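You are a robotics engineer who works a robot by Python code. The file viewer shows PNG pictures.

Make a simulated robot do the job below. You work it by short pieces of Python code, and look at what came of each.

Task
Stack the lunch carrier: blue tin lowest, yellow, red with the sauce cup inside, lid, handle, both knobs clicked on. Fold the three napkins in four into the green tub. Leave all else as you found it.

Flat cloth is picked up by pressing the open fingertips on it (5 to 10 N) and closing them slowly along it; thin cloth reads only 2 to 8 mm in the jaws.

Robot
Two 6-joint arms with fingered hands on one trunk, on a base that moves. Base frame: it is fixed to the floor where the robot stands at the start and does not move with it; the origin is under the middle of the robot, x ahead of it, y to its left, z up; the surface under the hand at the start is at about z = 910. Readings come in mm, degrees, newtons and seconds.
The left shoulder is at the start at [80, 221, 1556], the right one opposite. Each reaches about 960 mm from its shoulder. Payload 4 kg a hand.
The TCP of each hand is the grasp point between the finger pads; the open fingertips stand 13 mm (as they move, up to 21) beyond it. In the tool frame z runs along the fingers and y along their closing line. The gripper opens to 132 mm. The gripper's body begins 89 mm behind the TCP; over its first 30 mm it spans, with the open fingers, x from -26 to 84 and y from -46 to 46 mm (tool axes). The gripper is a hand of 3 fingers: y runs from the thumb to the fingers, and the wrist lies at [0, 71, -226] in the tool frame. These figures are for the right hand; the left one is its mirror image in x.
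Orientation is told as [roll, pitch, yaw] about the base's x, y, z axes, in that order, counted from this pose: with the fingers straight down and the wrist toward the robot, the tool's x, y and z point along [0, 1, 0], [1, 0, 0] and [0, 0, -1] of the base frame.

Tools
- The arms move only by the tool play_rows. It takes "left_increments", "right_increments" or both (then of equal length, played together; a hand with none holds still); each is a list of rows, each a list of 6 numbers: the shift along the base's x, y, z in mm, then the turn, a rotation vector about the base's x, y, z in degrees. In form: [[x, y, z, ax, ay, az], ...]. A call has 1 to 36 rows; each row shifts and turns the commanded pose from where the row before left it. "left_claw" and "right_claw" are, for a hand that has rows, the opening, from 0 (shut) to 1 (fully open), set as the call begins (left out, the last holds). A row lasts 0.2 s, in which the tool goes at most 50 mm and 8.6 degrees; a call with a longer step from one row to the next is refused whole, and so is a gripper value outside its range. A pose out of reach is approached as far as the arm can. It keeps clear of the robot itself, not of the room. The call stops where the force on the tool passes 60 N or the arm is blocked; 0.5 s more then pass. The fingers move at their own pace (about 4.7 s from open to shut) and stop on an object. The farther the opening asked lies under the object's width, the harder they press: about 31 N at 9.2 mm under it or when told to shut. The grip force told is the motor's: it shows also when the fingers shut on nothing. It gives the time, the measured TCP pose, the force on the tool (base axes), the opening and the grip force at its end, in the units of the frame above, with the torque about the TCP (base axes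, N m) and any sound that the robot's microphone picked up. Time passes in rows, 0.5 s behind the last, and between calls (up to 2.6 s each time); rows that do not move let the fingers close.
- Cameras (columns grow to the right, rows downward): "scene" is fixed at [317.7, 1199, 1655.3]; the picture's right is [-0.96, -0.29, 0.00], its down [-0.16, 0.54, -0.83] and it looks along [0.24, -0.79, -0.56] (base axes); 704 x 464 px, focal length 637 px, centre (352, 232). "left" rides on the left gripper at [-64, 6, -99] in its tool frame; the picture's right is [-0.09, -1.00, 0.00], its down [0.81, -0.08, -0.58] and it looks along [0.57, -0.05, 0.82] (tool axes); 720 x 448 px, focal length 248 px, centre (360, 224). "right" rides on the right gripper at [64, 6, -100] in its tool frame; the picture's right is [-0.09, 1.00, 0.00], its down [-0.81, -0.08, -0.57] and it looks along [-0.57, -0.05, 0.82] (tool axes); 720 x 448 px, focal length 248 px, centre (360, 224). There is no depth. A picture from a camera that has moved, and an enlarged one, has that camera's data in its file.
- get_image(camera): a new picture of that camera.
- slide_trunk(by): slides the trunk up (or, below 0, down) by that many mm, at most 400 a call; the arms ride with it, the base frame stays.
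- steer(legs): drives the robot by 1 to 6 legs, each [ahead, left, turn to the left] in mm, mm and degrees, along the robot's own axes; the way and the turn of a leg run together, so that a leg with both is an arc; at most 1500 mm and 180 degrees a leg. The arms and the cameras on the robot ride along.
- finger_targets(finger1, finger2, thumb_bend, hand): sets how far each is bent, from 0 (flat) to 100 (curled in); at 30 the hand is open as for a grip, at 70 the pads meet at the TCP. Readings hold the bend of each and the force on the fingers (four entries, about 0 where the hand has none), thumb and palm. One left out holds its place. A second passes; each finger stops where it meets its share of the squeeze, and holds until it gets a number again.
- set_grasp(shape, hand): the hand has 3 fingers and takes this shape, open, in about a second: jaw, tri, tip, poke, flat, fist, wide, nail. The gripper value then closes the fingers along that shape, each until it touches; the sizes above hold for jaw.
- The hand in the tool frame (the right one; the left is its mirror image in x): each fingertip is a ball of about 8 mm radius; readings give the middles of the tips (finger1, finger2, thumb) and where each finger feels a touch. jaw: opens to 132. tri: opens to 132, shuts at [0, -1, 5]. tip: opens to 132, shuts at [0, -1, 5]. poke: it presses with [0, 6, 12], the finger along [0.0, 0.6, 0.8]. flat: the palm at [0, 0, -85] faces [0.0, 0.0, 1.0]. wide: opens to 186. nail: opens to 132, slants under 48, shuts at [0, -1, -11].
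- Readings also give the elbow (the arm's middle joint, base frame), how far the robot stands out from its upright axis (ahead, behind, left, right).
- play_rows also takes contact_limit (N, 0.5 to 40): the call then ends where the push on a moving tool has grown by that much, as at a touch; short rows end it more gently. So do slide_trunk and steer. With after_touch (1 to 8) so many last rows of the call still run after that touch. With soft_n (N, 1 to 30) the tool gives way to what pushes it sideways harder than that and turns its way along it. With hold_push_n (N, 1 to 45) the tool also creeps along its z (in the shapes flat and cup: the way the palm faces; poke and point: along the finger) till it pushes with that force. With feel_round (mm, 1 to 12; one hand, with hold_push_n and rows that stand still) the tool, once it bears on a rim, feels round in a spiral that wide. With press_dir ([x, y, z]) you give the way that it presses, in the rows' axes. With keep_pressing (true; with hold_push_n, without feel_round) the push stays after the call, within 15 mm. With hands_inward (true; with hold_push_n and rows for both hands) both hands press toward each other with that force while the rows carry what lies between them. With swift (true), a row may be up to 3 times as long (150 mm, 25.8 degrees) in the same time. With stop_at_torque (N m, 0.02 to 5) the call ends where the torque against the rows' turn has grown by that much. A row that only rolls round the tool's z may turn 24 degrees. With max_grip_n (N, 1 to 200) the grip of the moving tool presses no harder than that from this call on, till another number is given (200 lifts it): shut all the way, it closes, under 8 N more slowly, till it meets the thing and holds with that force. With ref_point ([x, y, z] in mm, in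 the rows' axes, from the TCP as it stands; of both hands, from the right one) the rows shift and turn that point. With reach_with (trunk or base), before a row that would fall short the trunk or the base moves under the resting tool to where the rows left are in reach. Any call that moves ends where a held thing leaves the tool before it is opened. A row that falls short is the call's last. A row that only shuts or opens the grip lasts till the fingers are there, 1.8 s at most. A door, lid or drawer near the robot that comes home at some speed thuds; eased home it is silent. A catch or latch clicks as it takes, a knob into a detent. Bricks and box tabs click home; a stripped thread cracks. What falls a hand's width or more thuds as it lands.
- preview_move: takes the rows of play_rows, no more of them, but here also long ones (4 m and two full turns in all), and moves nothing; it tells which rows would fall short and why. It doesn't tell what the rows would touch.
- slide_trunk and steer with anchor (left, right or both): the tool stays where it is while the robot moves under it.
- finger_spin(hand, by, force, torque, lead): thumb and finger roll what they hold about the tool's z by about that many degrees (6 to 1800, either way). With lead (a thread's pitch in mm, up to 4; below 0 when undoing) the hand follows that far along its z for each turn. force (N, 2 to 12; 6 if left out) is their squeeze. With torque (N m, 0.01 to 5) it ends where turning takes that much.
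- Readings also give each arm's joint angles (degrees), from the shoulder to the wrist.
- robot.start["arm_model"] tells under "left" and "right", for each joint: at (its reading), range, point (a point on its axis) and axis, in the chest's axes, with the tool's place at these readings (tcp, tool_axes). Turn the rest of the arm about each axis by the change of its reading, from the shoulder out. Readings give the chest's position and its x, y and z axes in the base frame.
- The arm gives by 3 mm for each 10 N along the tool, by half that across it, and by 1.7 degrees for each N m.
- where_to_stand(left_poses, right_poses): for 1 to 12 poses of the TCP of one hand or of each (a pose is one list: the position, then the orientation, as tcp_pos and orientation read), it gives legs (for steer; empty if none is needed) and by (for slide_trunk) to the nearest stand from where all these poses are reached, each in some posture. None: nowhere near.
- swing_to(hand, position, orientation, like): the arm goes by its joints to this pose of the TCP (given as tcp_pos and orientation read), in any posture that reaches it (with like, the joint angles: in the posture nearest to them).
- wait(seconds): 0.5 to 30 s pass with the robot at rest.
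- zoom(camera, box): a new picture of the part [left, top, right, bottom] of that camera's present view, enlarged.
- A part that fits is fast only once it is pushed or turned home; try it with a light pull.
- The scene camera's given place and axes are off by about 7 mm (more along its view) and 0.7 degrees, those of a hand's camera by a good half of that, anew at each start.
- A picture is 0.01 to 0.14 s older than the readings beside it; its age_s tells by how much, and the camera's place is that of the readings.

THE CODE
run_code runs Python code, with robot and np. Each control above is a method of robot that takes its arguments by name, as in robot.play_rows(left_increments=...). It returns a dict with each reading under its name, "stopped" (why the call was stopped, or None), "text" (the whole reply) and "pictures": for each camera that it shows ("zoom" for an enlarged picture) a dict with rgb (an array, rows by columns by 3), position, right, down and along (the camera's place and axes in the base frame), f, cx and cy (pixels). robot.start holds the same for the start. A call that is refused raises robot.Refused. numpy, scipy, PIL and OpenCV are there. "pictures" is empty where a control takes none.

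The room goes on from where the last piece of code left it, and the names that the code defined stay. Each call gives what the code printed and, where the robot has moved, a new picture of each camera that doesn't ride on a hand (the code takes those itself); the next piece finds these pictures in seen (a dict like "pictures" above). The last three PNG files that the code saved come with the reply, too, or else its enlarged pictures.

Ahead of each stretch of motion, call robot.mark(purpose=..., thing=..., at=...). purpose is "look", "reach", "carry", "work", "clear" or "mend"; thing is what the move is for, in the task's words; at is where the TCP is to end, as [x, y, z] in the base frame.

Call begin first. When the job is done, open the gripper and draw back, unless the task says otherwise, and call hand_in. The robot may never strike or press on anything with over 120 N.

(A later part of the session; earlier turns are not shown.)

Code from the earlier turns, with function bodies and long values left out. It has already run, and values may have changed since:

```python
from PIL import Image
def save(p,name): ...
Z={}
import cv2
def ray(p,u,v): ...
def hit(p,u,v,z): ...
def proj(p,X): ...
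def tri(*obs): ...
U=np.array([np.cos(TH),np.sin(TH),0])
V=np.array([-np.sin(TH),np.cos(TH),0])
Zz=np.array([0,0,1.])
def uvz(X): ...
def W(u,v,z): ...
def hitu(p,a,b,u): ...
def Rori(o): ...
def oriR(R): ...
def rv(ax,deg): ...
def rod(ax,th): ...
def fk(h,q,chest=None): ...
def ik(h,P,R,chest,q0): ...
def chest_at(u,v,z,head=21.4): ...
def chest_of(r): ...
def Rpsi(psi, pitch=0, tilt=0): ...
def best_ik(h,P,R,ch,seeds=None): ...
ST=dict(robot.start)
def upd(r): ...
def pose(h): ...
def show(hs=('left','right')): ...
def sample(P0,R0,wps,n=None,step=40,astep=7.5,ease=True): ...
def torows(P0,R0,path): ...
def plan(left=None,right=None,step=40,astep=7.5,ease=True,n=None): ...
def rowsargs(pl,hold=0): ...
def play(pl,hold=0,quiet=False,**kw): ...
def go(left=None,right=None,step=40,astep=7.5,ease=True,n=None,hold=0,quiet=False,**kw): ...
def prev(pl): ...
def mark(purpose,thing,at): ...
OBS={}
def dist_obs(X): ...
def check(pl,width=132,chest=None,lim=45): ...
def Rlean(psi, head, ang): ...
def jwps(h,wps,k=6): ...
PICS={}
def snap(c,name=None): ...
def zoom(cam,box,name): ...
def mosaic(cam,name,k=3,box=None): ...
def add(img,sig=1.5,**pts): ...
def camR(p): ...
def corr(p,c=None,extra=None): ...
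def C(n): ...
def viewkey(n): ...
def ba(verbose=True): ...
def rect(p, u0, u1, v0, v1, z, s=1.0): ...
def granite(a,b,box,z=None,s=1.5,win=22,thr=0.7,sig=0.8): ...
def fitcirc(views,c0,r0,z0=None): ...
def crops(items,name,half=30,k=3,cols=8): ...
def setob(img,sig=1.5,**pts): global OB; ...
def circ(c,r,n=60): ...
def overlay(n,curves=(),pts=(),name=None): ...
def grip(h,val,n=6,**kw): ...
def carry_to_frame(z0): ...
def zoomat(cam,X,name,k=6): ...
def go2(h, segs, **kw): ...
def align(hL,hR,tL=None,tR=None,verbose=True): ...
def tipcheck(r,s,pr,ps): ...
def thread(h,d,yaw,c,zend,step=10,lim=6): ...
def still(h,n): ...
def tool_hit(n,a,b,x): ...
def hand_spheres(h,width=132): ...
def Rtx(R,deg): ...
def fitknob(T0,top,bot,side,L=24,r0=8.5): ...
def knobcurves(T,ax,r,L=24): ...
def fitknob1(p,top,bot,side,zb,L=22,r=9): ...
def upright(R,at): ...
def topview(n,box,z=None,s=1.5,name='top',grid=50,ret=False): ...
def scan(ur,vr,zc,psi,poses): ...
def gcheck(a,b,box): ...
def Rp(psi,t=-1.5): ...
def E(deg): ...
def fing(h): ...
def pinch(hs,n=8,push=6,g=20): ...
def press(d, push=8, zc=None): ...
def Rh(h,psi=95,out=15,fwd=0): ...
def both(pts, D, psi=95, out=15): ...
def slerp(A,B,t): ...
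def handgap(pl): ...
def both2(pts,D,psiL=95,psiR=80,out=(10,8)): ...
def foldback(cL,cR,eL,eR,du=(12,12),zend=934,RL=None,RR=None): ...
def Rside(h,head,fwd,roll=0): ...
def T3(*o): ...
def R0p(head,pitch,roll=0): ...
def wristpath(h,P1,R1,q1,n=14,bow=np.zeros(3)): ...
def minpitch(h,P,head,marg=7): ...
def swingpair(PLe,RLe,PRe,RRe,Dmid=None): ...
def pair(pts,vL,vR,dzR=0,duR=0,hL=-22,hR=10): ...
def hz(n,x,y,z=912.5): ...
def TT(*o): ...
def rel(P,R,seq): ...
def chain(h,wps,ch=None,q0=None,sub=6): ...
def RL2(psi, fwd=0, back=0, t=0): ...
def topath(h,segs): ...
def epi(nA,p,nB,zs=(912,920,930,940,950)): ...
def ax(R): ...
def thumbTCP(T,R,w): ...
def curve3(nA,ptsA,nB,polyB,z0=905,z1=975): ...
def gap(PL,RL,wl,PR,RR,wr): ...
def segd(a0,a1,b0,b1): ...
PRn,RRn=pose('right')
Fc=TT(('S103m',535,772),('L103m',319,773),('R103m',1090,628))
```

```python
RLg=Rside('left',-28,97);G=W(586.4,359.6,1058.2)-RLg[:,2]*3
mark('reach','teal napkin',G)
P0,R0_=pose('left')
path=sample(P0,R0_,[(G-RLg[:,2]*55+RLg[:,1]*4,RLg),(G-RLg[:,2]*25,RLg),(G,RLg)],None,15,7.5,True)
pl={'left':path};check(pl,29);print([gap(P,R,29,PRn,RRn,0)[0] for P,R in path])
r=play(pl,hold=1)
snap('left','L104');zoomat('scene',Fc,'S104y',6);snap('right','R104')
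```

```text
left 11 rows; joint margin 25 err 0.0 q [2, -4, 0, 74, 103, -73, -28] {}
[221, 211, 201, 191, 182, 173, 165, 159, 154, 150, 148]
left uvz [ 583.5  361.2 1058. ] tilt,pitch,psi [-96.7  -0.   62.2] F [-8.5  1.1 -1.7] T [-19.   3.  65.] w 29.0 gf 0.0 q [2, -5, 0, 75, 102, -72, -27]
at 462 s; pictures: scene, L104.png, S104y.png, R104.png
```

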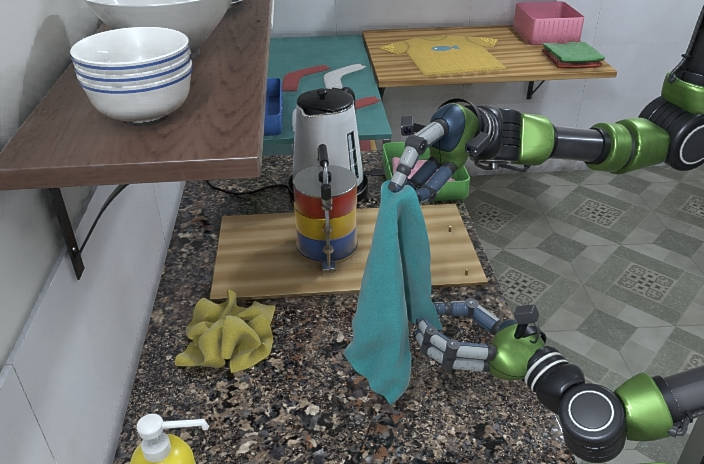

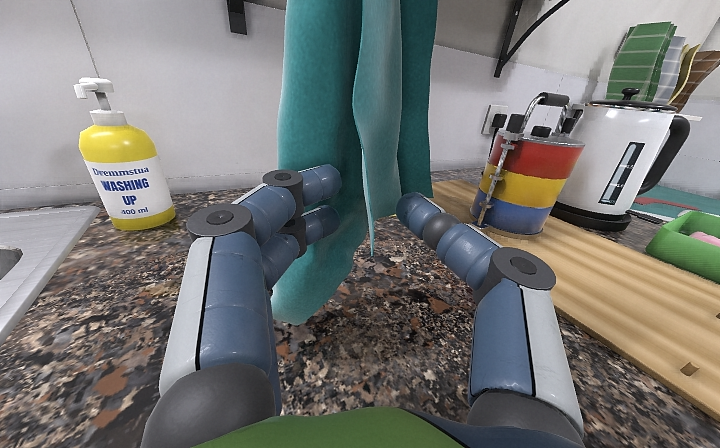

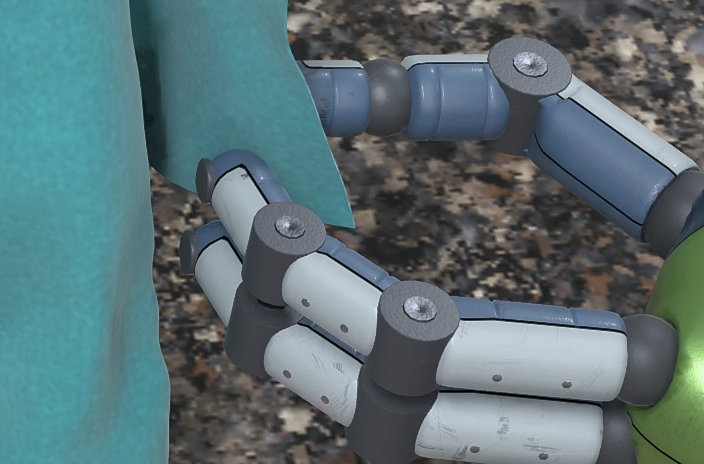

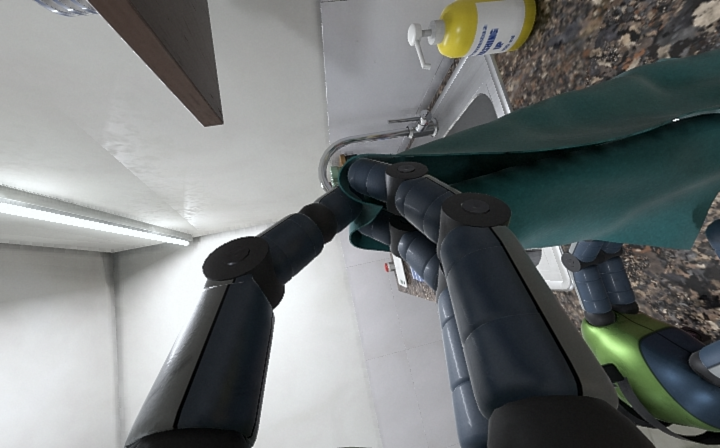

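```python
grip('left',0,n=6,max_grip_n=10);fing('left')
snap('left','L105');zoomat('scene',Fc,'S105y',6)
```

```text
left uvz [ 583.4  361.4 1057.9] tilt,pitch,psi [-96.6   0.   62.2] F [-8.9  1.2 -0.3] T [-11.  13.  68.] w 0.0 gf 10.0 q [2, -5, 0, 75, 102, -72, -27]
left ff [0.0, 0.0, 0.0, 0.0, 0.0, 0.1] tips [[-12.3, 3.1, 6.6], [11.5, 2.0, 6.4], [0.2, -7.4, 4.2]] touch [[-8.2, 10.4, 3.9], [7.4, 9.1, 3.9], [-0.4, -3.9, 4.2]]
at 465 s; pictures: scene, L105.png, S105y.png
```

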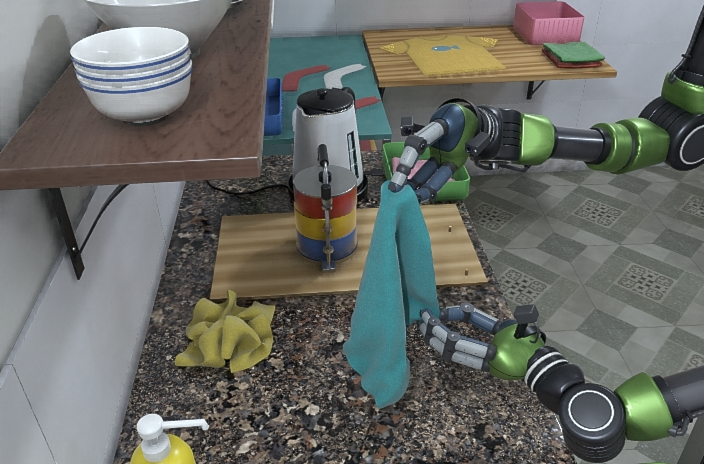

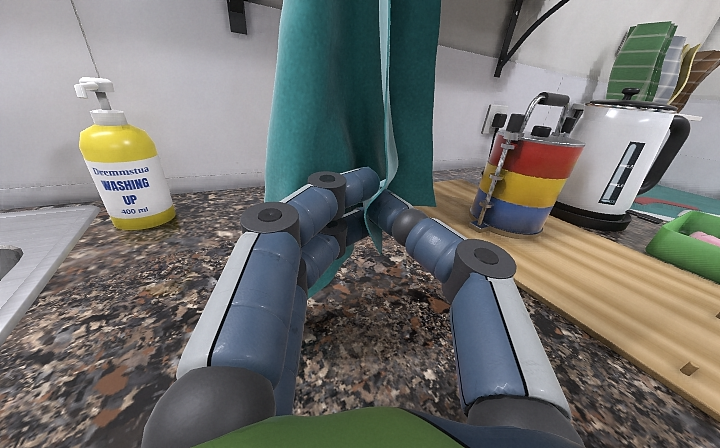

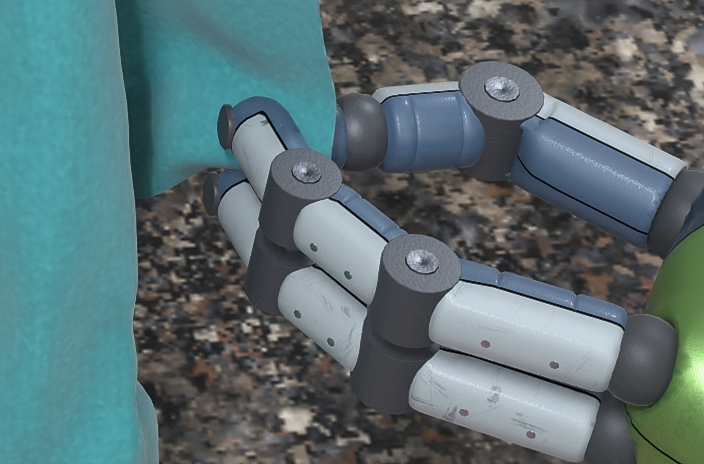

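```python
def Rsheet(phi,p,roll=0): return rv(V,90-p)@R0p(phi,90,roll)
print(ax(Rsheet(0,64)),ax(R0p(0,64)))
def pr2(pts,vL,vR,phL=-18,phR=38,rollR=180):
    return dict(left=[(W(u,vL,z),Rsheet(phL,p)) for u,z,p in pts],right=[(W(u,vR,z),Rsheet(phR,p,rollR)) for u,z,p in pts])
e=pr2([(490,1184,66)],420,208)
sw=swingpair(*e['left'][0],*e['right'][0])
pl=plan(**sw,step=22,astep=6.5);check(pl,0);print(handgap(pl),[round(np.linalg.norm(a[0]-b[0])) for a,b in zip(pl['left'],pl['right'])]);prev(pl)
fut=pr2([(490,1184,66),(470,1170,64),(510,1148,61),(595,1095,55),(670,1040,48),(695,1020,45),(630,1018,44),(590,985,42),(548,935,40)],420,208)
chain('left',fut['left'],q0=[-9,1,0,122,1,-99,-2],sub=1);chain('right',fut['right'],q0=[5,-27,0,124,102,-43,86],sub=1)
```

```text
[[-0.0, 1.0, 0.0], [0.44, -0.0, 0.9], [0.9, 0.0, -0.44]] [[0.0, 1.0, 0.0], [0.44, -0.0, 0.9], [0.9, 0.0, -0.44]]
left 15 rows; joint margin 7 err 0.0 q [-8, -20, 0, 140, 10, -94, -3] {}
right 15 rows; joint margin 26 err 0.0 q [3, -28, 0, 121, 120, -37, 82] {}
147 [203, 202, 201, 200, 200, 199, 199, 200, 201, 202, 204, 206, 208, 211, 212]
every row is in reach
left fingertips at the last pose, as now bent (base frame): [[311.0, 559.0, 1186.0], [308.0, 582.0, 1182.0], [305.0, 569.0, 1176.0]]
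right fingertips at the last pose, as now bent (base frame): [[391.0, 370.0, 1175.0], [371.0, 381.0, 1181.0], [385.0, 377.0, 1187.0]]
[ 490.  420. 1184.] marg 7 err 0.0 [-8, -20, 0, 140, 10, -94, -3]
[ 470.  420. 1170.] marg 6 err 0.0 [-8, -23, 0, 141, 10, -93, -3]
[ 510.  420. 1148.] marg 14 err 0.0 [-7, -16, 0, 133, 11, -96, -4]
[ 595.  420. 1095.] marg 18 err 0.0 [-5, -2, 0, 113, 13, -97, -5]
[ 670.  420. 1040.] marg 21 err 0.0 [-3, 12, 0, 90, 13, -94, -7]
[ 695.  420. 1020.] marg 22 err 0.0 [-3, 17, 0, 80, 13, -93, -7]
[ 630.  420. 1018.] marg 18 err 0.0 [-4, 8, 0, 93, 14, -97, -6]
[590. 420. 985.] marg 20 err 0.0 [-4, 2, 0, 94, 14, -95, -6]
[548. 420. 935.] marg 25 err 0.0 [-5, -3, 0, 92, 14, -90, -7]
[ 490.  208. 1184.] marg 26 err 0.0 [3, -28, 0, 121, 120, -37, 82]
[ 470.  208. 1170.] marg 26 err 0.0 [3, -31, 0, 121, 120, -37, 82]
[ 510.  208. 1148.] marg 32 err 0.0 [2, -24, 0, 115, 116, -35, 87]
[ 595.  208. 1095.] marg 48 err 0.0 [2, -10, 0, 99, 112, -33, 92]
[ 670.  208. 1040.] marg 53 err 0.0 [1, 3, 0, 79, 111, -32, 93]
[ 695.  208. 1020.] marg 53 err 0.0 [1, 8, 0, 71, 111, -32, 93]
[ 630.  208. 1018.] marg 58 err 0.0 [1, -2, 0, 83, 106, -31, 98]
[590. 208. 985.] marg 55 err 0.0 [1, -6, 0, 83, 109, -32, 94]
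[548. 208. 935.] marg 46 err 0.0 [2, -9, 0, 78, 118, -35, 84]
at 467 s; pictures: scene
```

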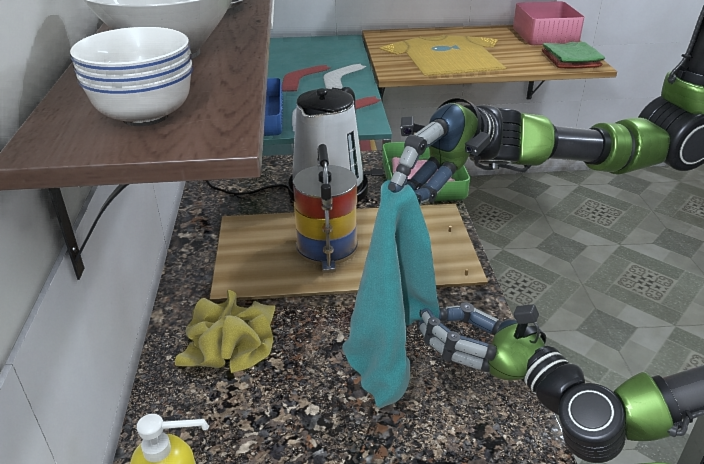

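```python
mark('work','teal napkin',W(490,420,1184))
r=play(pl,hold=4)
snap('left','L106');snap('right','R106');zoomat('scene',W(500,315,1070),'S106z',1.8)
```

```text
left uvz [ 489.6  419.6 1184.6] tilt,pitch,psi [-19.  -65.7   0.7] F [-5.8  1.5  3.3] T [-1.  3. -3.] w 0.0 gf 9.7 q [-8, -20, 0, 141, 11, -94, -3]
right uvz [ 489.5  207.4 1184.5] tilt,pitch,psi [ -37.1   66.4 -179.1] F [-4.5 -6.7 -6.8] T [  60. -108.    3.] w 0.0 gf 9.8 q [3, -28, 0, 121, 120, -38, 82]
at 472 s; pictures: scene, L106.png, R106.png, S106z.png
```

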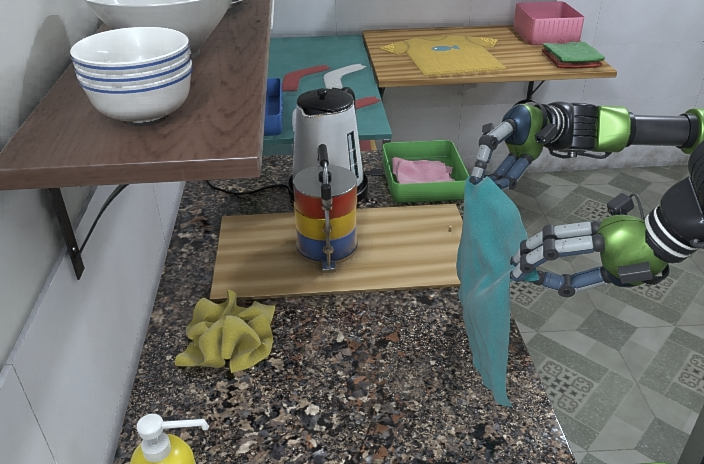

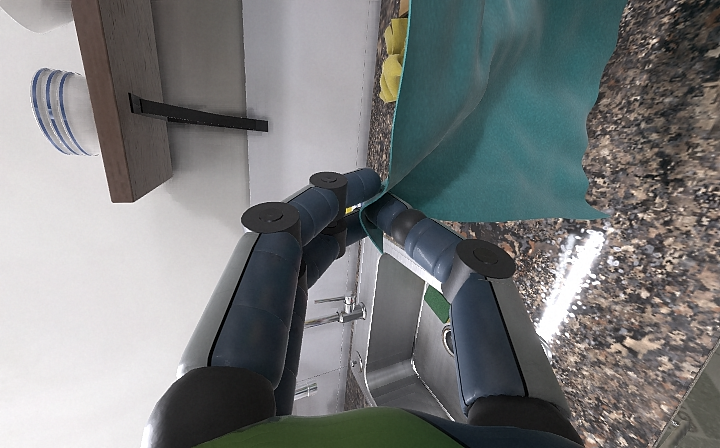

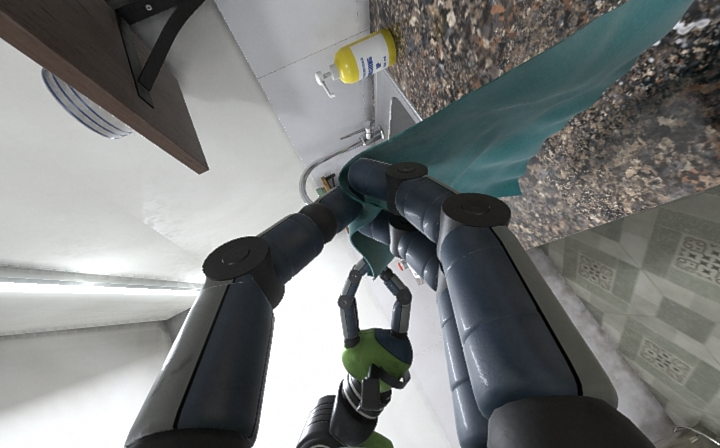

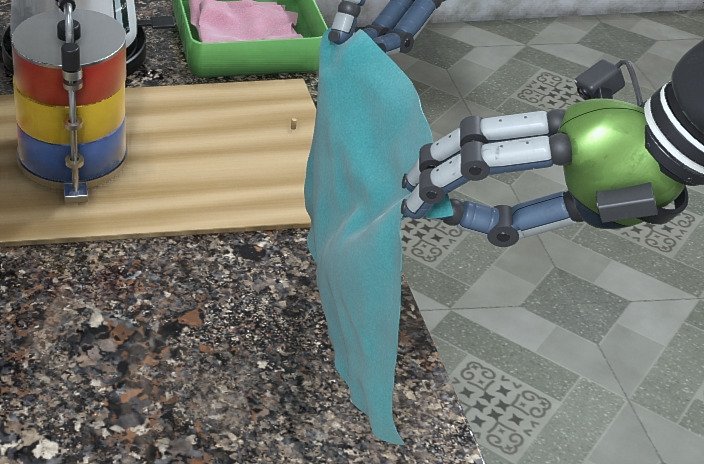

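```python
TT(('L106',610,215),('S106z',404,444),('R106',521,196))
zoomat('right',W(500,200,960),'R106z',2.5)
curve3('S106z',[(375,42),(400,72),(420,100),(432,135)],'L106',[(388,185),(392,140),(399,90),(407,45),(409,0)],1100,1200)
```

```text
[476.6 429.7 956. ] [4.  1.9 3.5]
(375, 42) [ 478.2  244.7 1199.5] px 516.7
(400, 72) [ 471.6  289.7 1199.5] px 259.9
(420, 100) [ 468.2  328.2 1199.5] px 79.3
(432, 135) [ 466.3  355.7 1188. ] px 0.6
at 473 s; pictures: R106z.png
```

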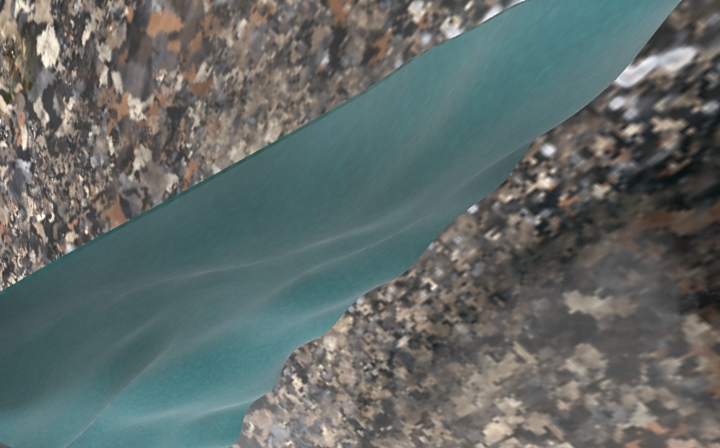

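```python
mark('work','teal napkin',W(592,422,986))
a=pr2([(496,1168,64),(520,1143,61),(595,1092,55),(670,1040,48),(700,1016,45)],422.5,205.5)
p1=plan(**a,step=20)
b=pr2([(674,1027,45),(630,1018,44),(592,986,42)],422.5,205.5)
p2={h:sample(*p1[h][-1],b[h],9,ease=True) for h in b}
pl={h:p1[h]+p2[h] for h in p1};check(pl,0);print(handgap(pl));prev(pl)
r=play(pl,hold=2)
snap('left','L107');snap('right','R107');zoomat('scene',W(600,310,930),'S107z',2.5)
```

```text
left 24 rows; joint margin 9 err 0.0 q [-4, 3, 0, 94, 14, -95, -6] {}
right 24 rows; joint margin 28 err 0.0 q [2, -6, 0, 83, 109, -33, 94] {'rodL': (28, 14, 16), 'handle': (26, 14, 16), 'tins': (31, 14, 16), 'lugL': (21, 14, 16)}
172
every row is in reach
left fingertips at the last pose, as now bent (base frame): [[405.0, 599.0, 986.0], [401.0, 622.0, 980.0], [395.0, 608.0, 978.0]]
right fingertips at the last pose, as now bent (base frame): [[483.0, 404.0, 973.0], [466.0, 417.0, 985.0], [481.0, 413.0, 986.0]]
left uvz [592.5 422.2 985.5] tilt,pitch,psi [-17.4 -42.   -0.6] F [-5.4  1.1  3.8] T [  0. -32.   8.] w 0.0 gf 9.7 q [-4, 2, 0, 95, 13, -95, -6]
right uvz [591.9 205.6 985.2] tilt,pitch,psi [-38.   42.  179.9] F [-3.  -8.1 -6. ] T [ 97. -97.  16.] w 0.0 gf 10.0 q [2, -7, 0, 84, 109, -33, 94]
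at 478 s; pictures: scene, L107.png, R107.png, S107z.png
```

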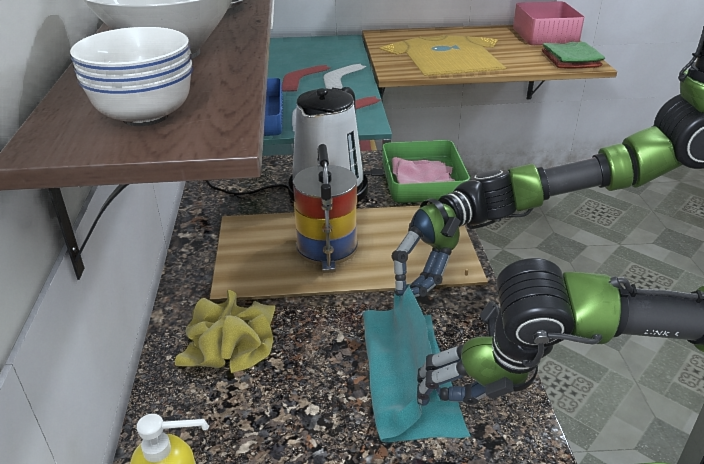

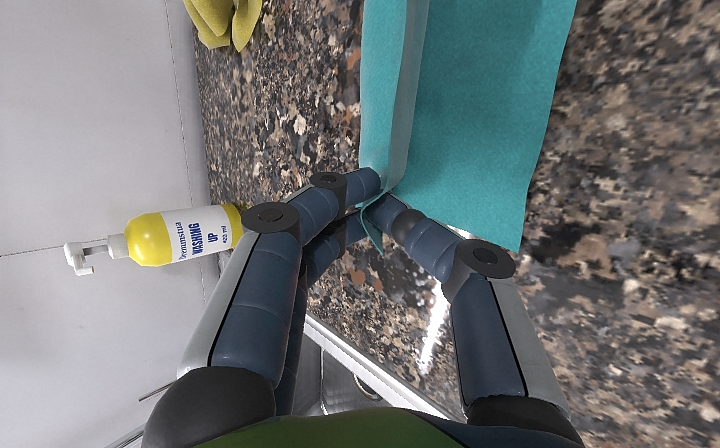

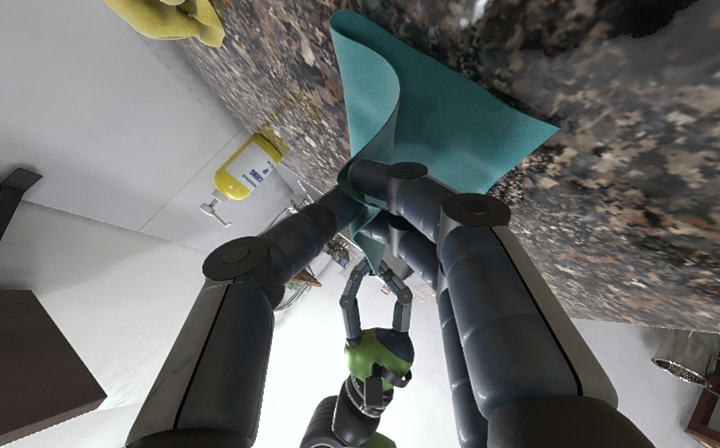

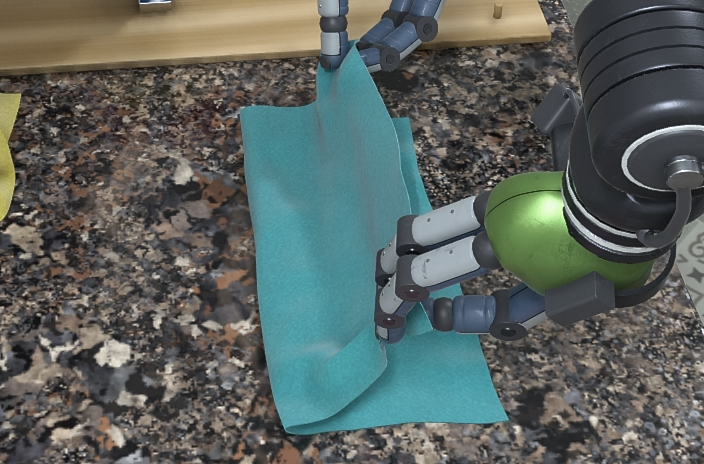

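```python
BL=TT(('L107',518,251),('S107z',508,421));BR=TT(('R107',560,128),('S107z',410,118))
print('fold',hz('S107z',287,432,914),hz('S107z',241,107,918));TT(('S107z',241,107),('R107',333,16))
print('edge',[hz('L107',*p) for p in [(531,180),(548,110),(563,50),(576,0)]])
zoomat('left',pose('left')[0],'L107z',3);zoomat('right',pose('right')[0],'R107z',3);zoomat('scene',pose('left')[0],'S107y',6)
```

```text
[533.  444.4 914.9] [0.2 0.2]
[541.9 192.2 913.1] [0.7 0.7]
fold [655.6 439.9 914. ] [655.6 175.5 918. ]
[655.3 183.1 923.7] [1.2 1.2]
edge [array([536.3, 403.5, 912.5]), array([537.4, 367.6, 912.5]), array([538. , 340.8, 912.5]), array([538.3, 320.9, 912.5])]
at 478 s; pictures: L107z.png, R107z.png, S107y.png
```

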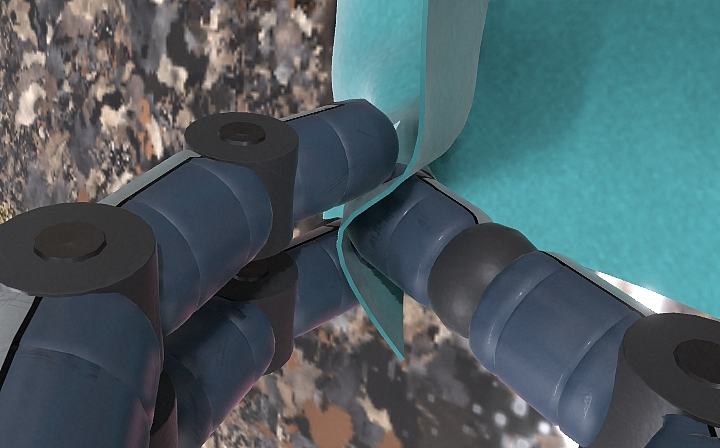

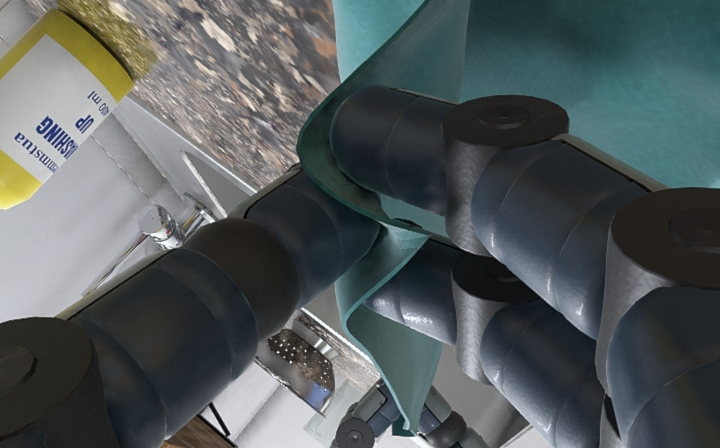

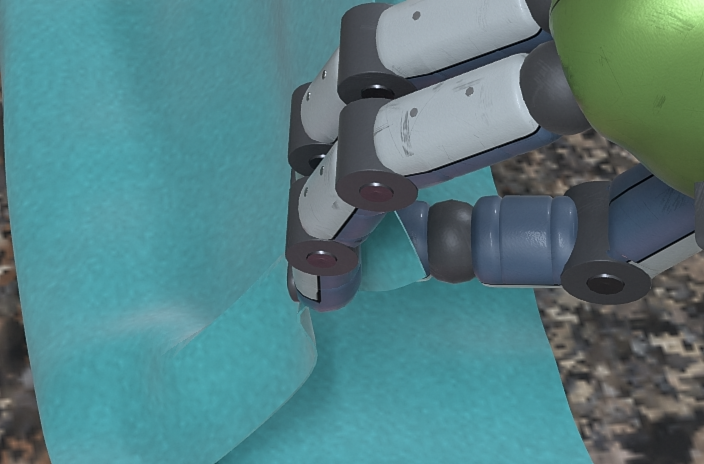

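```python
X=TT(('L107z',403,358),('S107y',430,276));P,R=pose('left');print(R.T@(X-P),np.round(uvz(X)-uvz(P)))
zoomat('scene',pose('right')[0],'S107x',6)
P,R=pose('right')
for d in (105,110,115,120):
    o,dd=ray(C('R107z'),428,236);X=o+dd/np.linalg.norm(dd)*d;print(np.round(R.T@(X-P)),np.round(proj(C('S107x'),X)))
```

```text
[578.4 440.1 989.9] [0.3 0.3]
[ 13.1  -7.7 -17.6] [-14.  18.   4.]
[ 2. 10. -8.] [387. 222.]
[-1. 10. -4.] [385. 237.]
[-3. 10.  0.] [384. 252.]
[-6. 10.  5.] [383. 268.]
at 478 s; pictures: S107x.png
```

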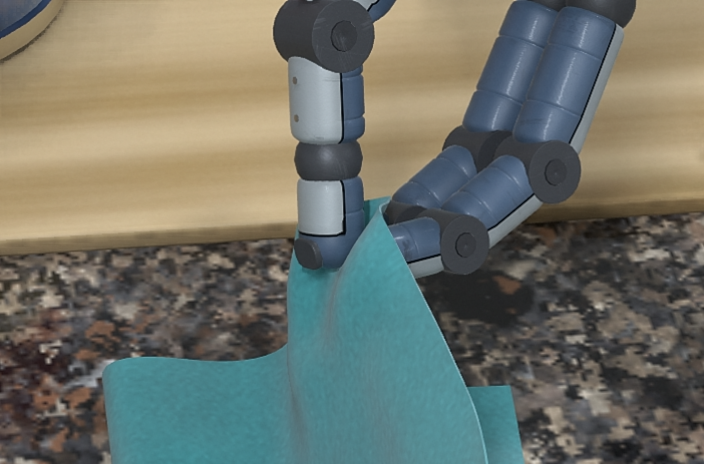

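```python
pl=plan(left=[(W(570,425,962),Rsheet(-17,41)),(W(555,426,936),Rsheet(-16,40))],right=[(W(574,206,962),Rsheet(38,39,180)),(W(561,206,937),Rsheet(38,36,180))],step=12)
check(pl,0);check({h:pl[h][-1:] for h in pl},22);print(handgap(pl))
```

```text
left 7 rows; joint margin 20 err 0.0 q [-5, -2, 0, 92, 12, -90, -5] {'counter': (7, 6, 10)}
right 7 rows; joint margin 55 err 0.0 q [2, -7, 0, 79, 108, -33, 95] {'counter': (3, 6, 5)}
left 1 rows; joint margin 25 err 0.0 q [-5, -2, 0, 92, 12, -90, -5] {'counter': (0, 0, 10)}
right 1 rows; joint margin 56 err 0.0 q [2, -7, 0, 79, 108, -33, 95] {'counter': (-3, 0, 5)}
174
at 478 s; pictures: none, as the robot has not moved
```

```python
pl=plan(left=[(W(570,425,962),Rsheet(-17,41)),(W(555,426,936),Rsheet(-16,40))],right=[(W(574,206,963),Rsheet(38,39,180)),(W(561,206,939),Rsheet(38,36,180))],step=12)
mark('work','teal napkin',W(555,426,936))
r=play(pl,hold=1)
snap('left','L108');snap('right','R108');zoomat('scene',W(600,310,930),'S108z',2.5)
```

```text
left uvz [554.8 426.9 935.7] tilt,pitch,psi [-16.6 -40.2   0.4] F [-5.1  0.8  3.6] T [ -5. -32.   4.] w 0.0 gf 9.8 q [-4, -2, 0, 92, 13, -90, -5]
right uvz [561.  206.4 939.1] tilt,pitch,psi [-38.2  35.8 179.7] F [-2.2 -8.1 -6.1] T [110. -92.  21.] w 0.0 gf 9.7 q [2, -8, 0, 80, 107, -32, 96]
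at 480 s; pictures: scene, L108.png, R108.png, S108z.png
```

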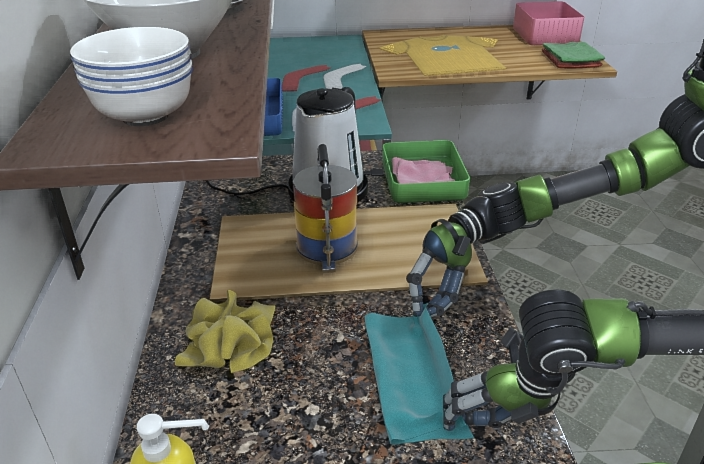

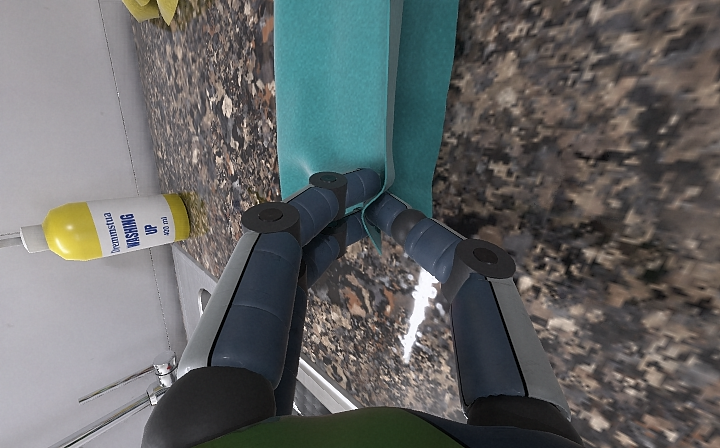

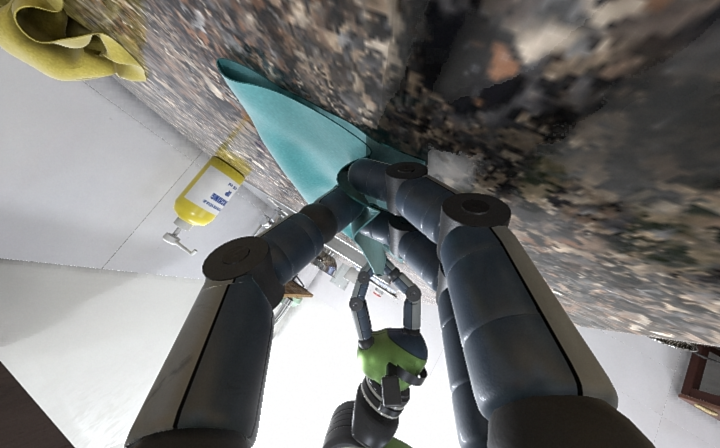

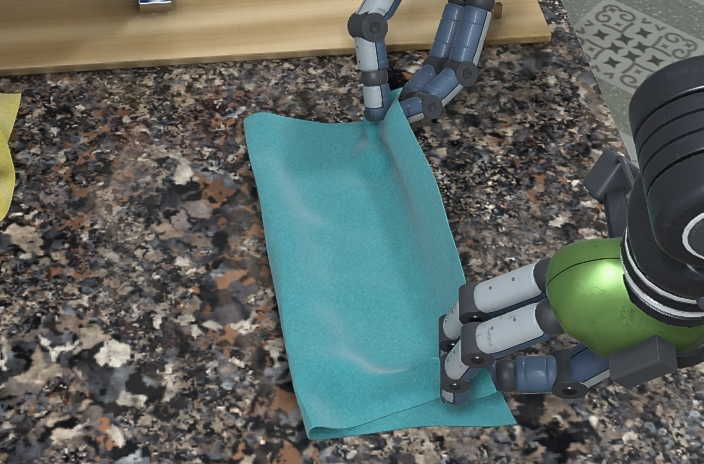

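```python
print(hz('S107z',498,18,917.5),hz('S89z',507,106,917.5),hz('R95',468,95,917.5),hz('R95',606,70,917.5))
OBS['board']=('box',(425,-150,910),(921,119,917.5));OBS['peg1']=('cyl',459,-86,4,917,932);OBS['peg2']=('cyl',459,72,4,917,932)
PL,RL=pose('left');PR,RR=pose('right')
s=[(0,1.5),(0,3),(1,4.5),(3,6),(8,7),(16,8),(26,9),(38,11),(50,17),(60,30),(66,48)]
dL=-U*np.cos(np.radians(15))+V*np.sin(np.radians(15));dR=-U*np.cos(np.radians(40))-V*np.sin(np.radians(40))
pl={'left':[(PL+dL*a+Zz*b,RL) for a,b in s],'right':[(PR+dR*a+Zz*b,RR) for a,b in s]}
check({h:pl[h][3:] for h in pl},22)
```

```text
[458.   95.1 917.5] [458.6  95.6 917.5] [462.3 -39.  917.5] [460.6 111.3 917.5]
left 8 rows; joint margin 17 err 0.0 q [-2, -12, 0, 110, 13, -98, -6] {'counter': (6, 0, 10)}
right 8 rows; joint margin 49 err 0.0 q [12, -17, 0, 96, 93, -40, 111] {'counter': (5, 0, 5), 'board': (26, 4, 7), 'peg2': (39, 4, 16)}
at 480 s; pictures: none, as the robot has not moved
```

```python
OBS['peg1']=('cyl',461,-42,5,917,931);OBS['peg2']=('cyl',459,96,5,917,931)
def minclear(pl,width,skip=('counter',)):
    b=(1e9,)
    for h,path in pl.items():
        for i,(P,R) in enumerate(path):
            for c,r in hand_spheres(h,width):
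                for n,d in dist_obs(P+R@np.array(c,float)).items():
                    if n not in skip and d-r<b[0]: b=(round(d-r),h,i,n)
    return b
mc=minclear(pl,22);print(mc)
if mc[0]>12:
    mark('clear','teal napkin',pl['right'][-1][0])
    r=play(pl,left_claw=0.17,right_claw=0.17)
    snap('left','L109');snap('right','R109');zoomat('scene',W(590,310,925),'S109z',2.5)
```

```text
(26, 'right', 7, 'board')
left uvz [491.4 443.7 983.7] tilt,pitch,psi [-16.6 -40.2   0.4] F [-4.6  1.2  2.7] T [ -5. -32.   0.] w 24.5 gf 0.0 q [-2, -12, 0, 110, 13, -98, -6]
right uvz [510.7 163.1 987.9] tilt,pitch,psi [-38.1  35.7 179.7] F [-2.1 -8.7 -6.9] T [119. -98.  20.] w 24.5 gf 0.0 q [12, -17, 0, 96, 92, -41, 111]
at 483 s; pictures: scene, L109.png, R109.png, S109z.png
```

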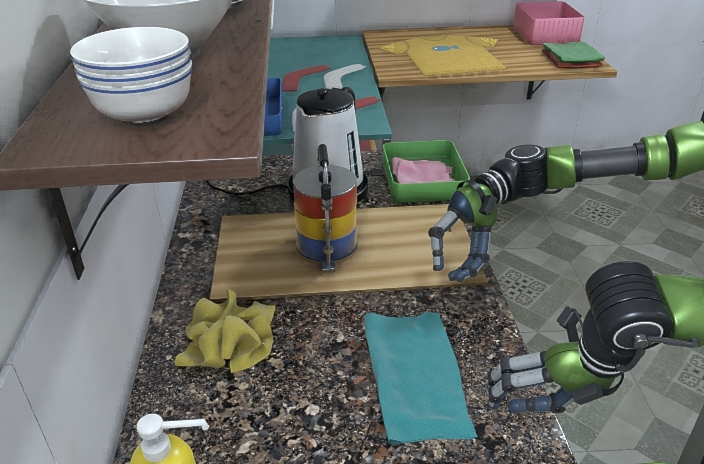

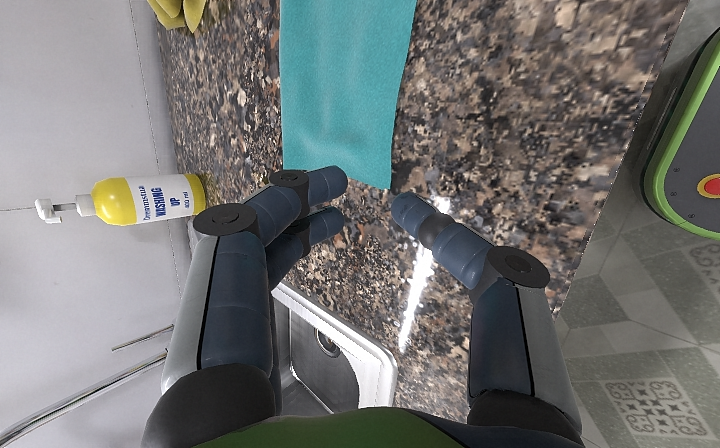

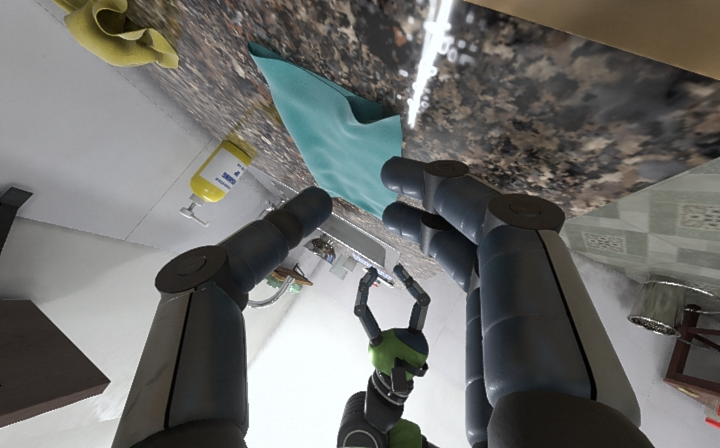

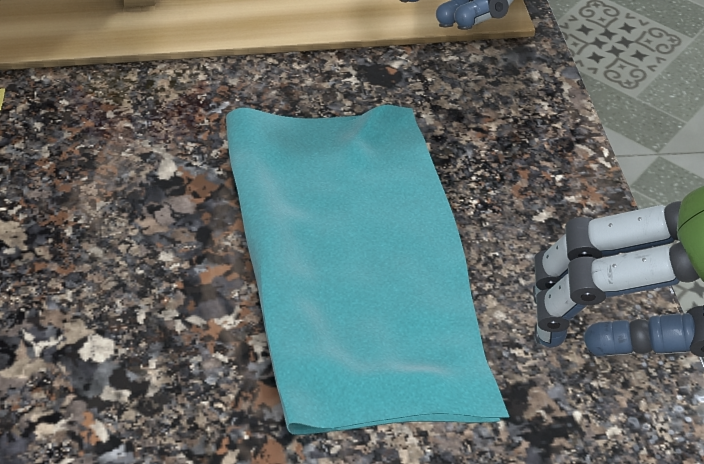

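```python
cs=[hz('S109z',509,417,916),hz('S109z',414,109,916),hz('S109z',227,112,922),hz('S109z',290,433,914)]
print(cs,np.mean(cs,0),hz('S109z',400,422,912.5),hz('S109z',310,117,916),hz('R109',330,85,913))
topview('S109z',(480,760,130,480),z=915,s=2,name='top')
zoom('scene',[165,280,290,380],'Sy');PICS['Sy']=Z['Sy']
zoomat('right',W(860,220,935),'Ry',4)
```

```text
[array([524.2, 446.6, 916. ]), array([527.4, 192.4, 916. ]), array([655.5, 190.2, 922. ]), array([645.6, 444.8, 914. ])] [588.2 318.5 917. ] [583.9 441.9 912.5] [599.2 193.8 916. ] [584.6 195.  913. ]
at 483 s; pictures: top.png, Sy.png, Ry.png
```

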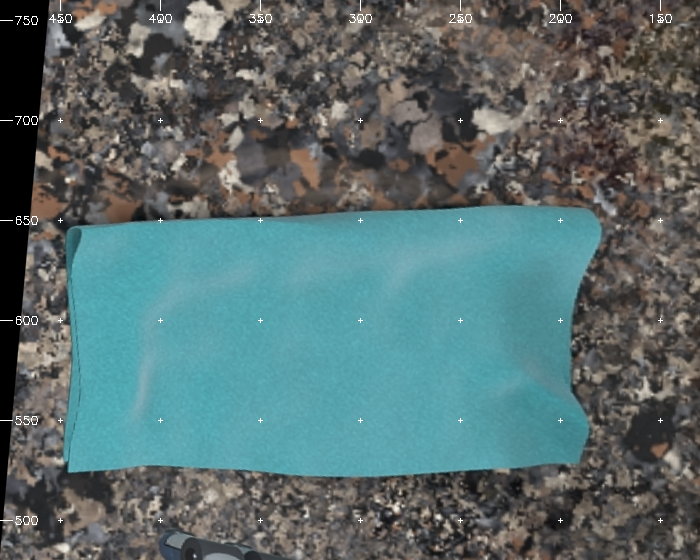

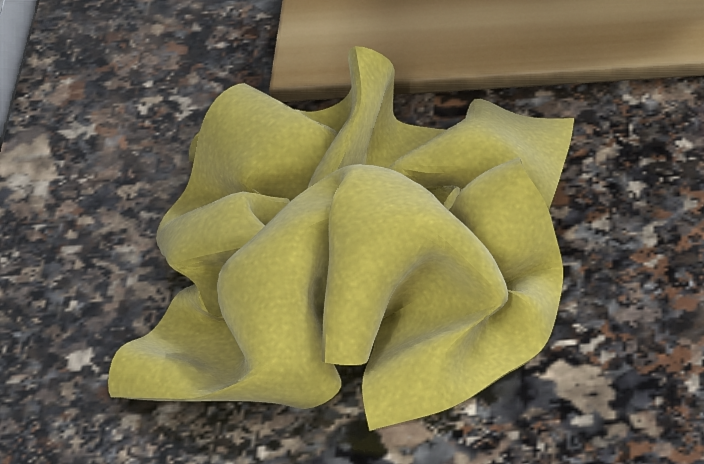

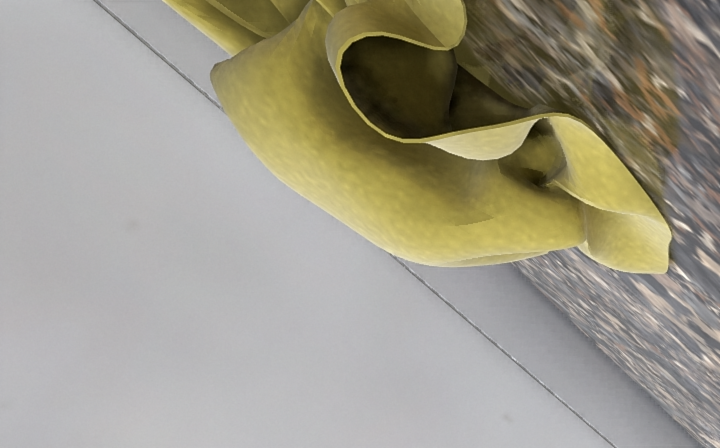

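```python
mosaic('right','Rym',6,(50,0,200,80));save(PICS['Rym'],'Rym.png')
mosaic('left','Lym',6,(130,0,250,50));save(PICS['Lym'],'Lym.png')
p=C('R86');q=[proj(p,W(u,v,z)) for u,v,z in [(800,120,911),(960,320,970),(800,320,911),(960,120,970)]];print(np.round(q))
I=PICS['Rn']['rgb'][150:430,200:430];Image.fromarray(cv2.resize(I,None,fx=3.5,fy=3.5,interpolation=cv2.INTER_CUBIC)).save('a.png')
```

```text
[[469. 204.]
 [612.  59.]
 [521.  36.]
 [548. 199.]]
at 483 s; pictures: Rym.png, Lym.png, a.png
```

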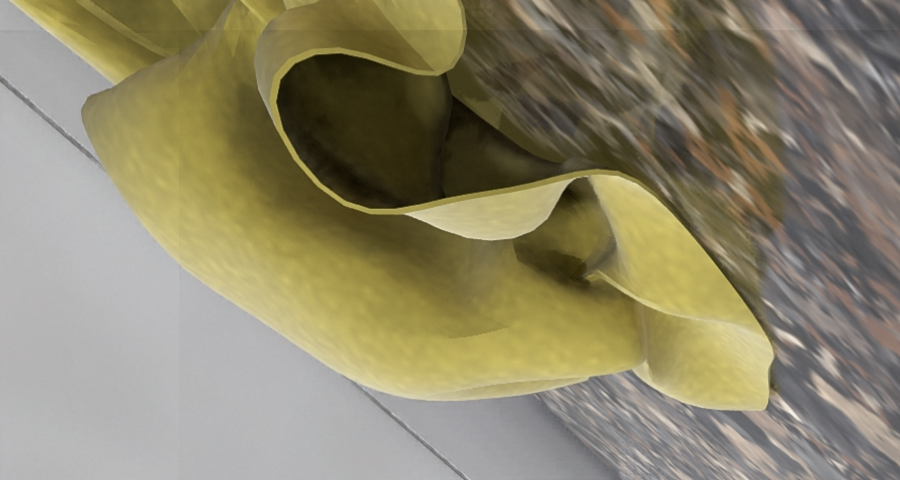

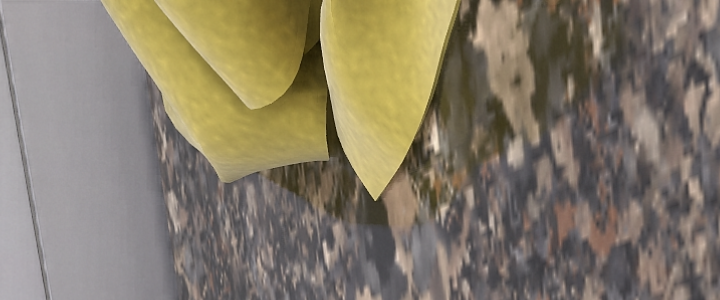

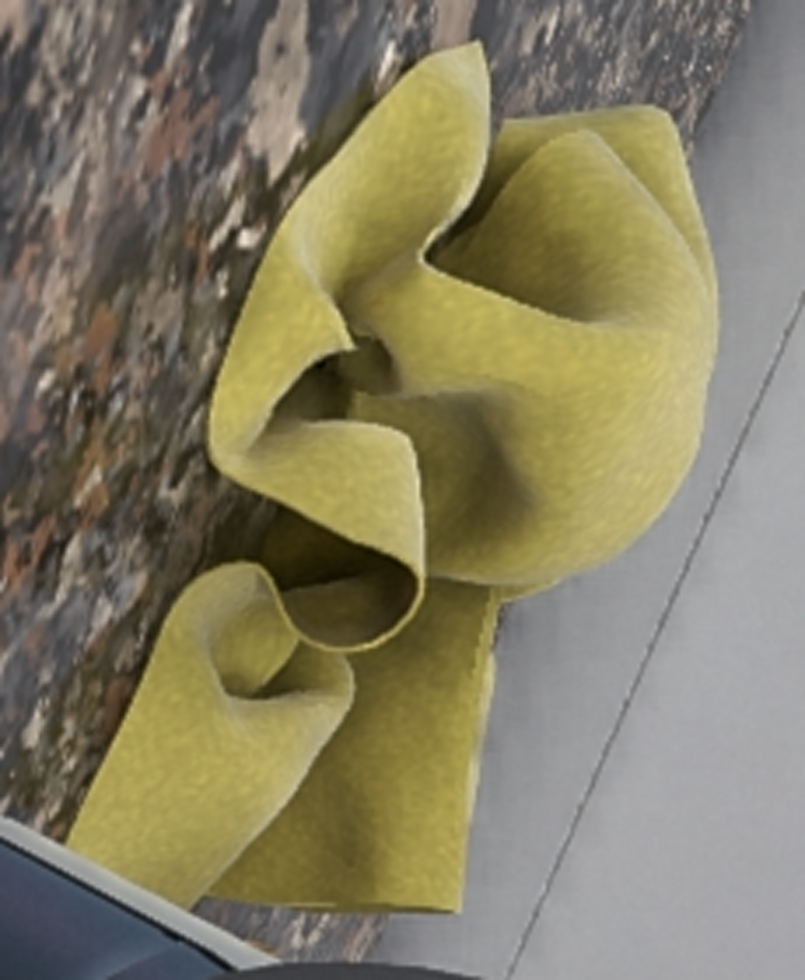

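```python
rn=lambda x,y:(200+x/3.5,150+y/3.5)
NL=TT(('Sy',370,430),('Rym',767,408),('Lym',376,200),('Rn',*rn(479,41)))
eRn=[rn(*p) for p in [(479,41),(440,55),(380,115),(300,200),(250,290),(213,390),(212,450),(230,475),(300,515),(380,552),(412,572),(420,600),(395,632),(345,650),(300,635),(275,590),(255,563),(215,572),(175,610),(130,720),(70,840)]]
print('near edge');curve3('Sy',[(400,422),(440,410),(480,388),(520,366),(548,345),(560,300),(562,262),(553,215),(540,185),(520,160)],'Rn',eRn,908,980)
print('side edge');curve3('Sy',[(366,410),(363,385),(366,365),(375,335),(385,305)],'Lym',[(376,200),(350,165),(335,130),(327,80),(320,20)],908,980)
print('near edge 2');curve3('Rym',[(772,355),(745,305),(690,235),(640,185),(600,172),(560,177),(480,195),(390,212),(330,195),(285,140),(275,95),(300,58),(350,52),(400,68),(445,72),(465,40)],'Rn',eRn,908,980)
```

```text
[868.6 294.8 911.3] [4.1 7.8 1.5 2.7]
near edge
(400, 422) [862.  291.2 914. ] px 0.2
(440, 410) [849.1 286.5 913.5] px 0.1
(480, 388) [836.3 276.1 912. ] px 0.1
(520, 366) [823.1 267.6 912.5] px 0.3
(548, 345) [813.8 259.  913. ] px 0.3
(560, 300) [810.3 236.1 911.5] px 0.4
(562, 262) [809.3 223.9 918. ] px 0.4
(553, 215) [813.3 196.7 915.5] px 0.3
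(540, 185) [816.2 201.4 934.5] px 0.2
(520, 160) [822.  202.7 948. ] px 0.7
side edge
(366, 410) [873.3 286.6 916. ] px 0.0
(363, 385) [874.9 276.5 917.5] px 0.4
(366, 365) [874.5 267.8 918. ] px 0.8
(375, 335) [871.6 258.4 922.5] px 35.3
(385, 305) [867.8 252.5 930.5] px 105.9
near edge 2
(772, 355) [786.4 245.1 922. ] px 0.2
(745, 305) [809.6 250.9 912.5] px 0.5
(690, 235) [809.6 238.3 912. ] px 0.1
(640, 185) [813.3 230.8 912. ] px 0.2
(600, 172) [809.8 224.3 917. ] px 0.7
(560, 177) [810.6 221.8 922.5] px 0.0
(480, 195) [812.2 217.7 934. ] px 0.2
(390, 212) [815.9 214.  945.5] px 0.2
(330, 195) [806.8 204.2 952. ] px 0.1
(285, 140) [820.4 203.  948. ] px 0.2
(275, 95) [823.6 200.4 943.5] px 0.3
(300, 58) [822.8 199.  937. ] px 0.2
(350, 52) [823.9 202.2 930.5] px 0.6
(400, 68) [821.7 205.9 927. ] px 0.4
(445, 72) [841.5 218.3 916.5] px 0.4
(465, 40) [847.3 219.7 908.5] px 0.1
at 483 s; pictures: none, as the robot has not moved
```

```python
ch=chest_of(ST)
PHv,RHv=W(590,326,942),Rp(91,-2)
q1=ik('right',PHv,RHv,ch,[-31,35,0,44,-34,-95,-63])[0];print(q1.round())
wp,Q=wristpath('right',PHv,RHv,q1,n=16,bow=Zz*45-V*25);print(Q[[0,3,7,11,15]])
prr=plan(right=wp,step=40,astep=8.2)['right'];n=len(prr)
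PWl,RWl=W(500,505,1045),Rside('left',-25,90)
pll=sample(*pose('left'),[(W(495,490,1020),R0p(-20,65,-45)),(PWl,RWl)],16,ease=True);pll+=[pll[-1]]*(n-16)
pl={'left':pll,'right':prr}
check(pl,55);print(handgap(pl),minclear(pl,55));prev(pl)
print([np.round(uvz(P)).astype(int).tolist() for P,R in prr[::3]])
```

```text
[-33.  37.   0.  39. -32. -97. -57.]
[[  9. -16.   0. 100.  85. -44. 101.]
 [ -2. -15.   0. 106.  61. -55.  69.]
 [-11. -11.   0. 105.  30. -69.  27.]
 [-20.  -1.   0.  96.  -1. -83. -15.]
 [-33.  37.   0.  39. -32. -97. -57.]]
left 37 rows; joint margin 18 err 0.0 q [33, -13, 0, 85, 88, -97, -18] {'counter': (40, 0, 10)}
right 37 rows; joint margin 17 err 0.0 q [-33, 37, 0, 39, -32, -97, -57] {'counter': (16, 36, 10), 'board': (44, 0, 6), 'peg2': (44, 0, 6)}
127 (44, 'right', 0, 'peg2')
Traceback (most recent call last):
  File "code196", line 10, in <module>
    check(pl,55);print(handgap(pl),minclear(pl,55));prev(pl)
                                                    ~~~~^^^^
  File "code8", line 51, in prev
    def prev(pl): print(robot.preview_move(**rowsargs(pl))['text'])
                        ~~~~~~~~~~~~~~~~~~^^^^^^^^^^^^^^^^
Refused: the rows must be a list of 1 to 36 entries
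at 483 s; pictures: none, as the robot has not moved
```

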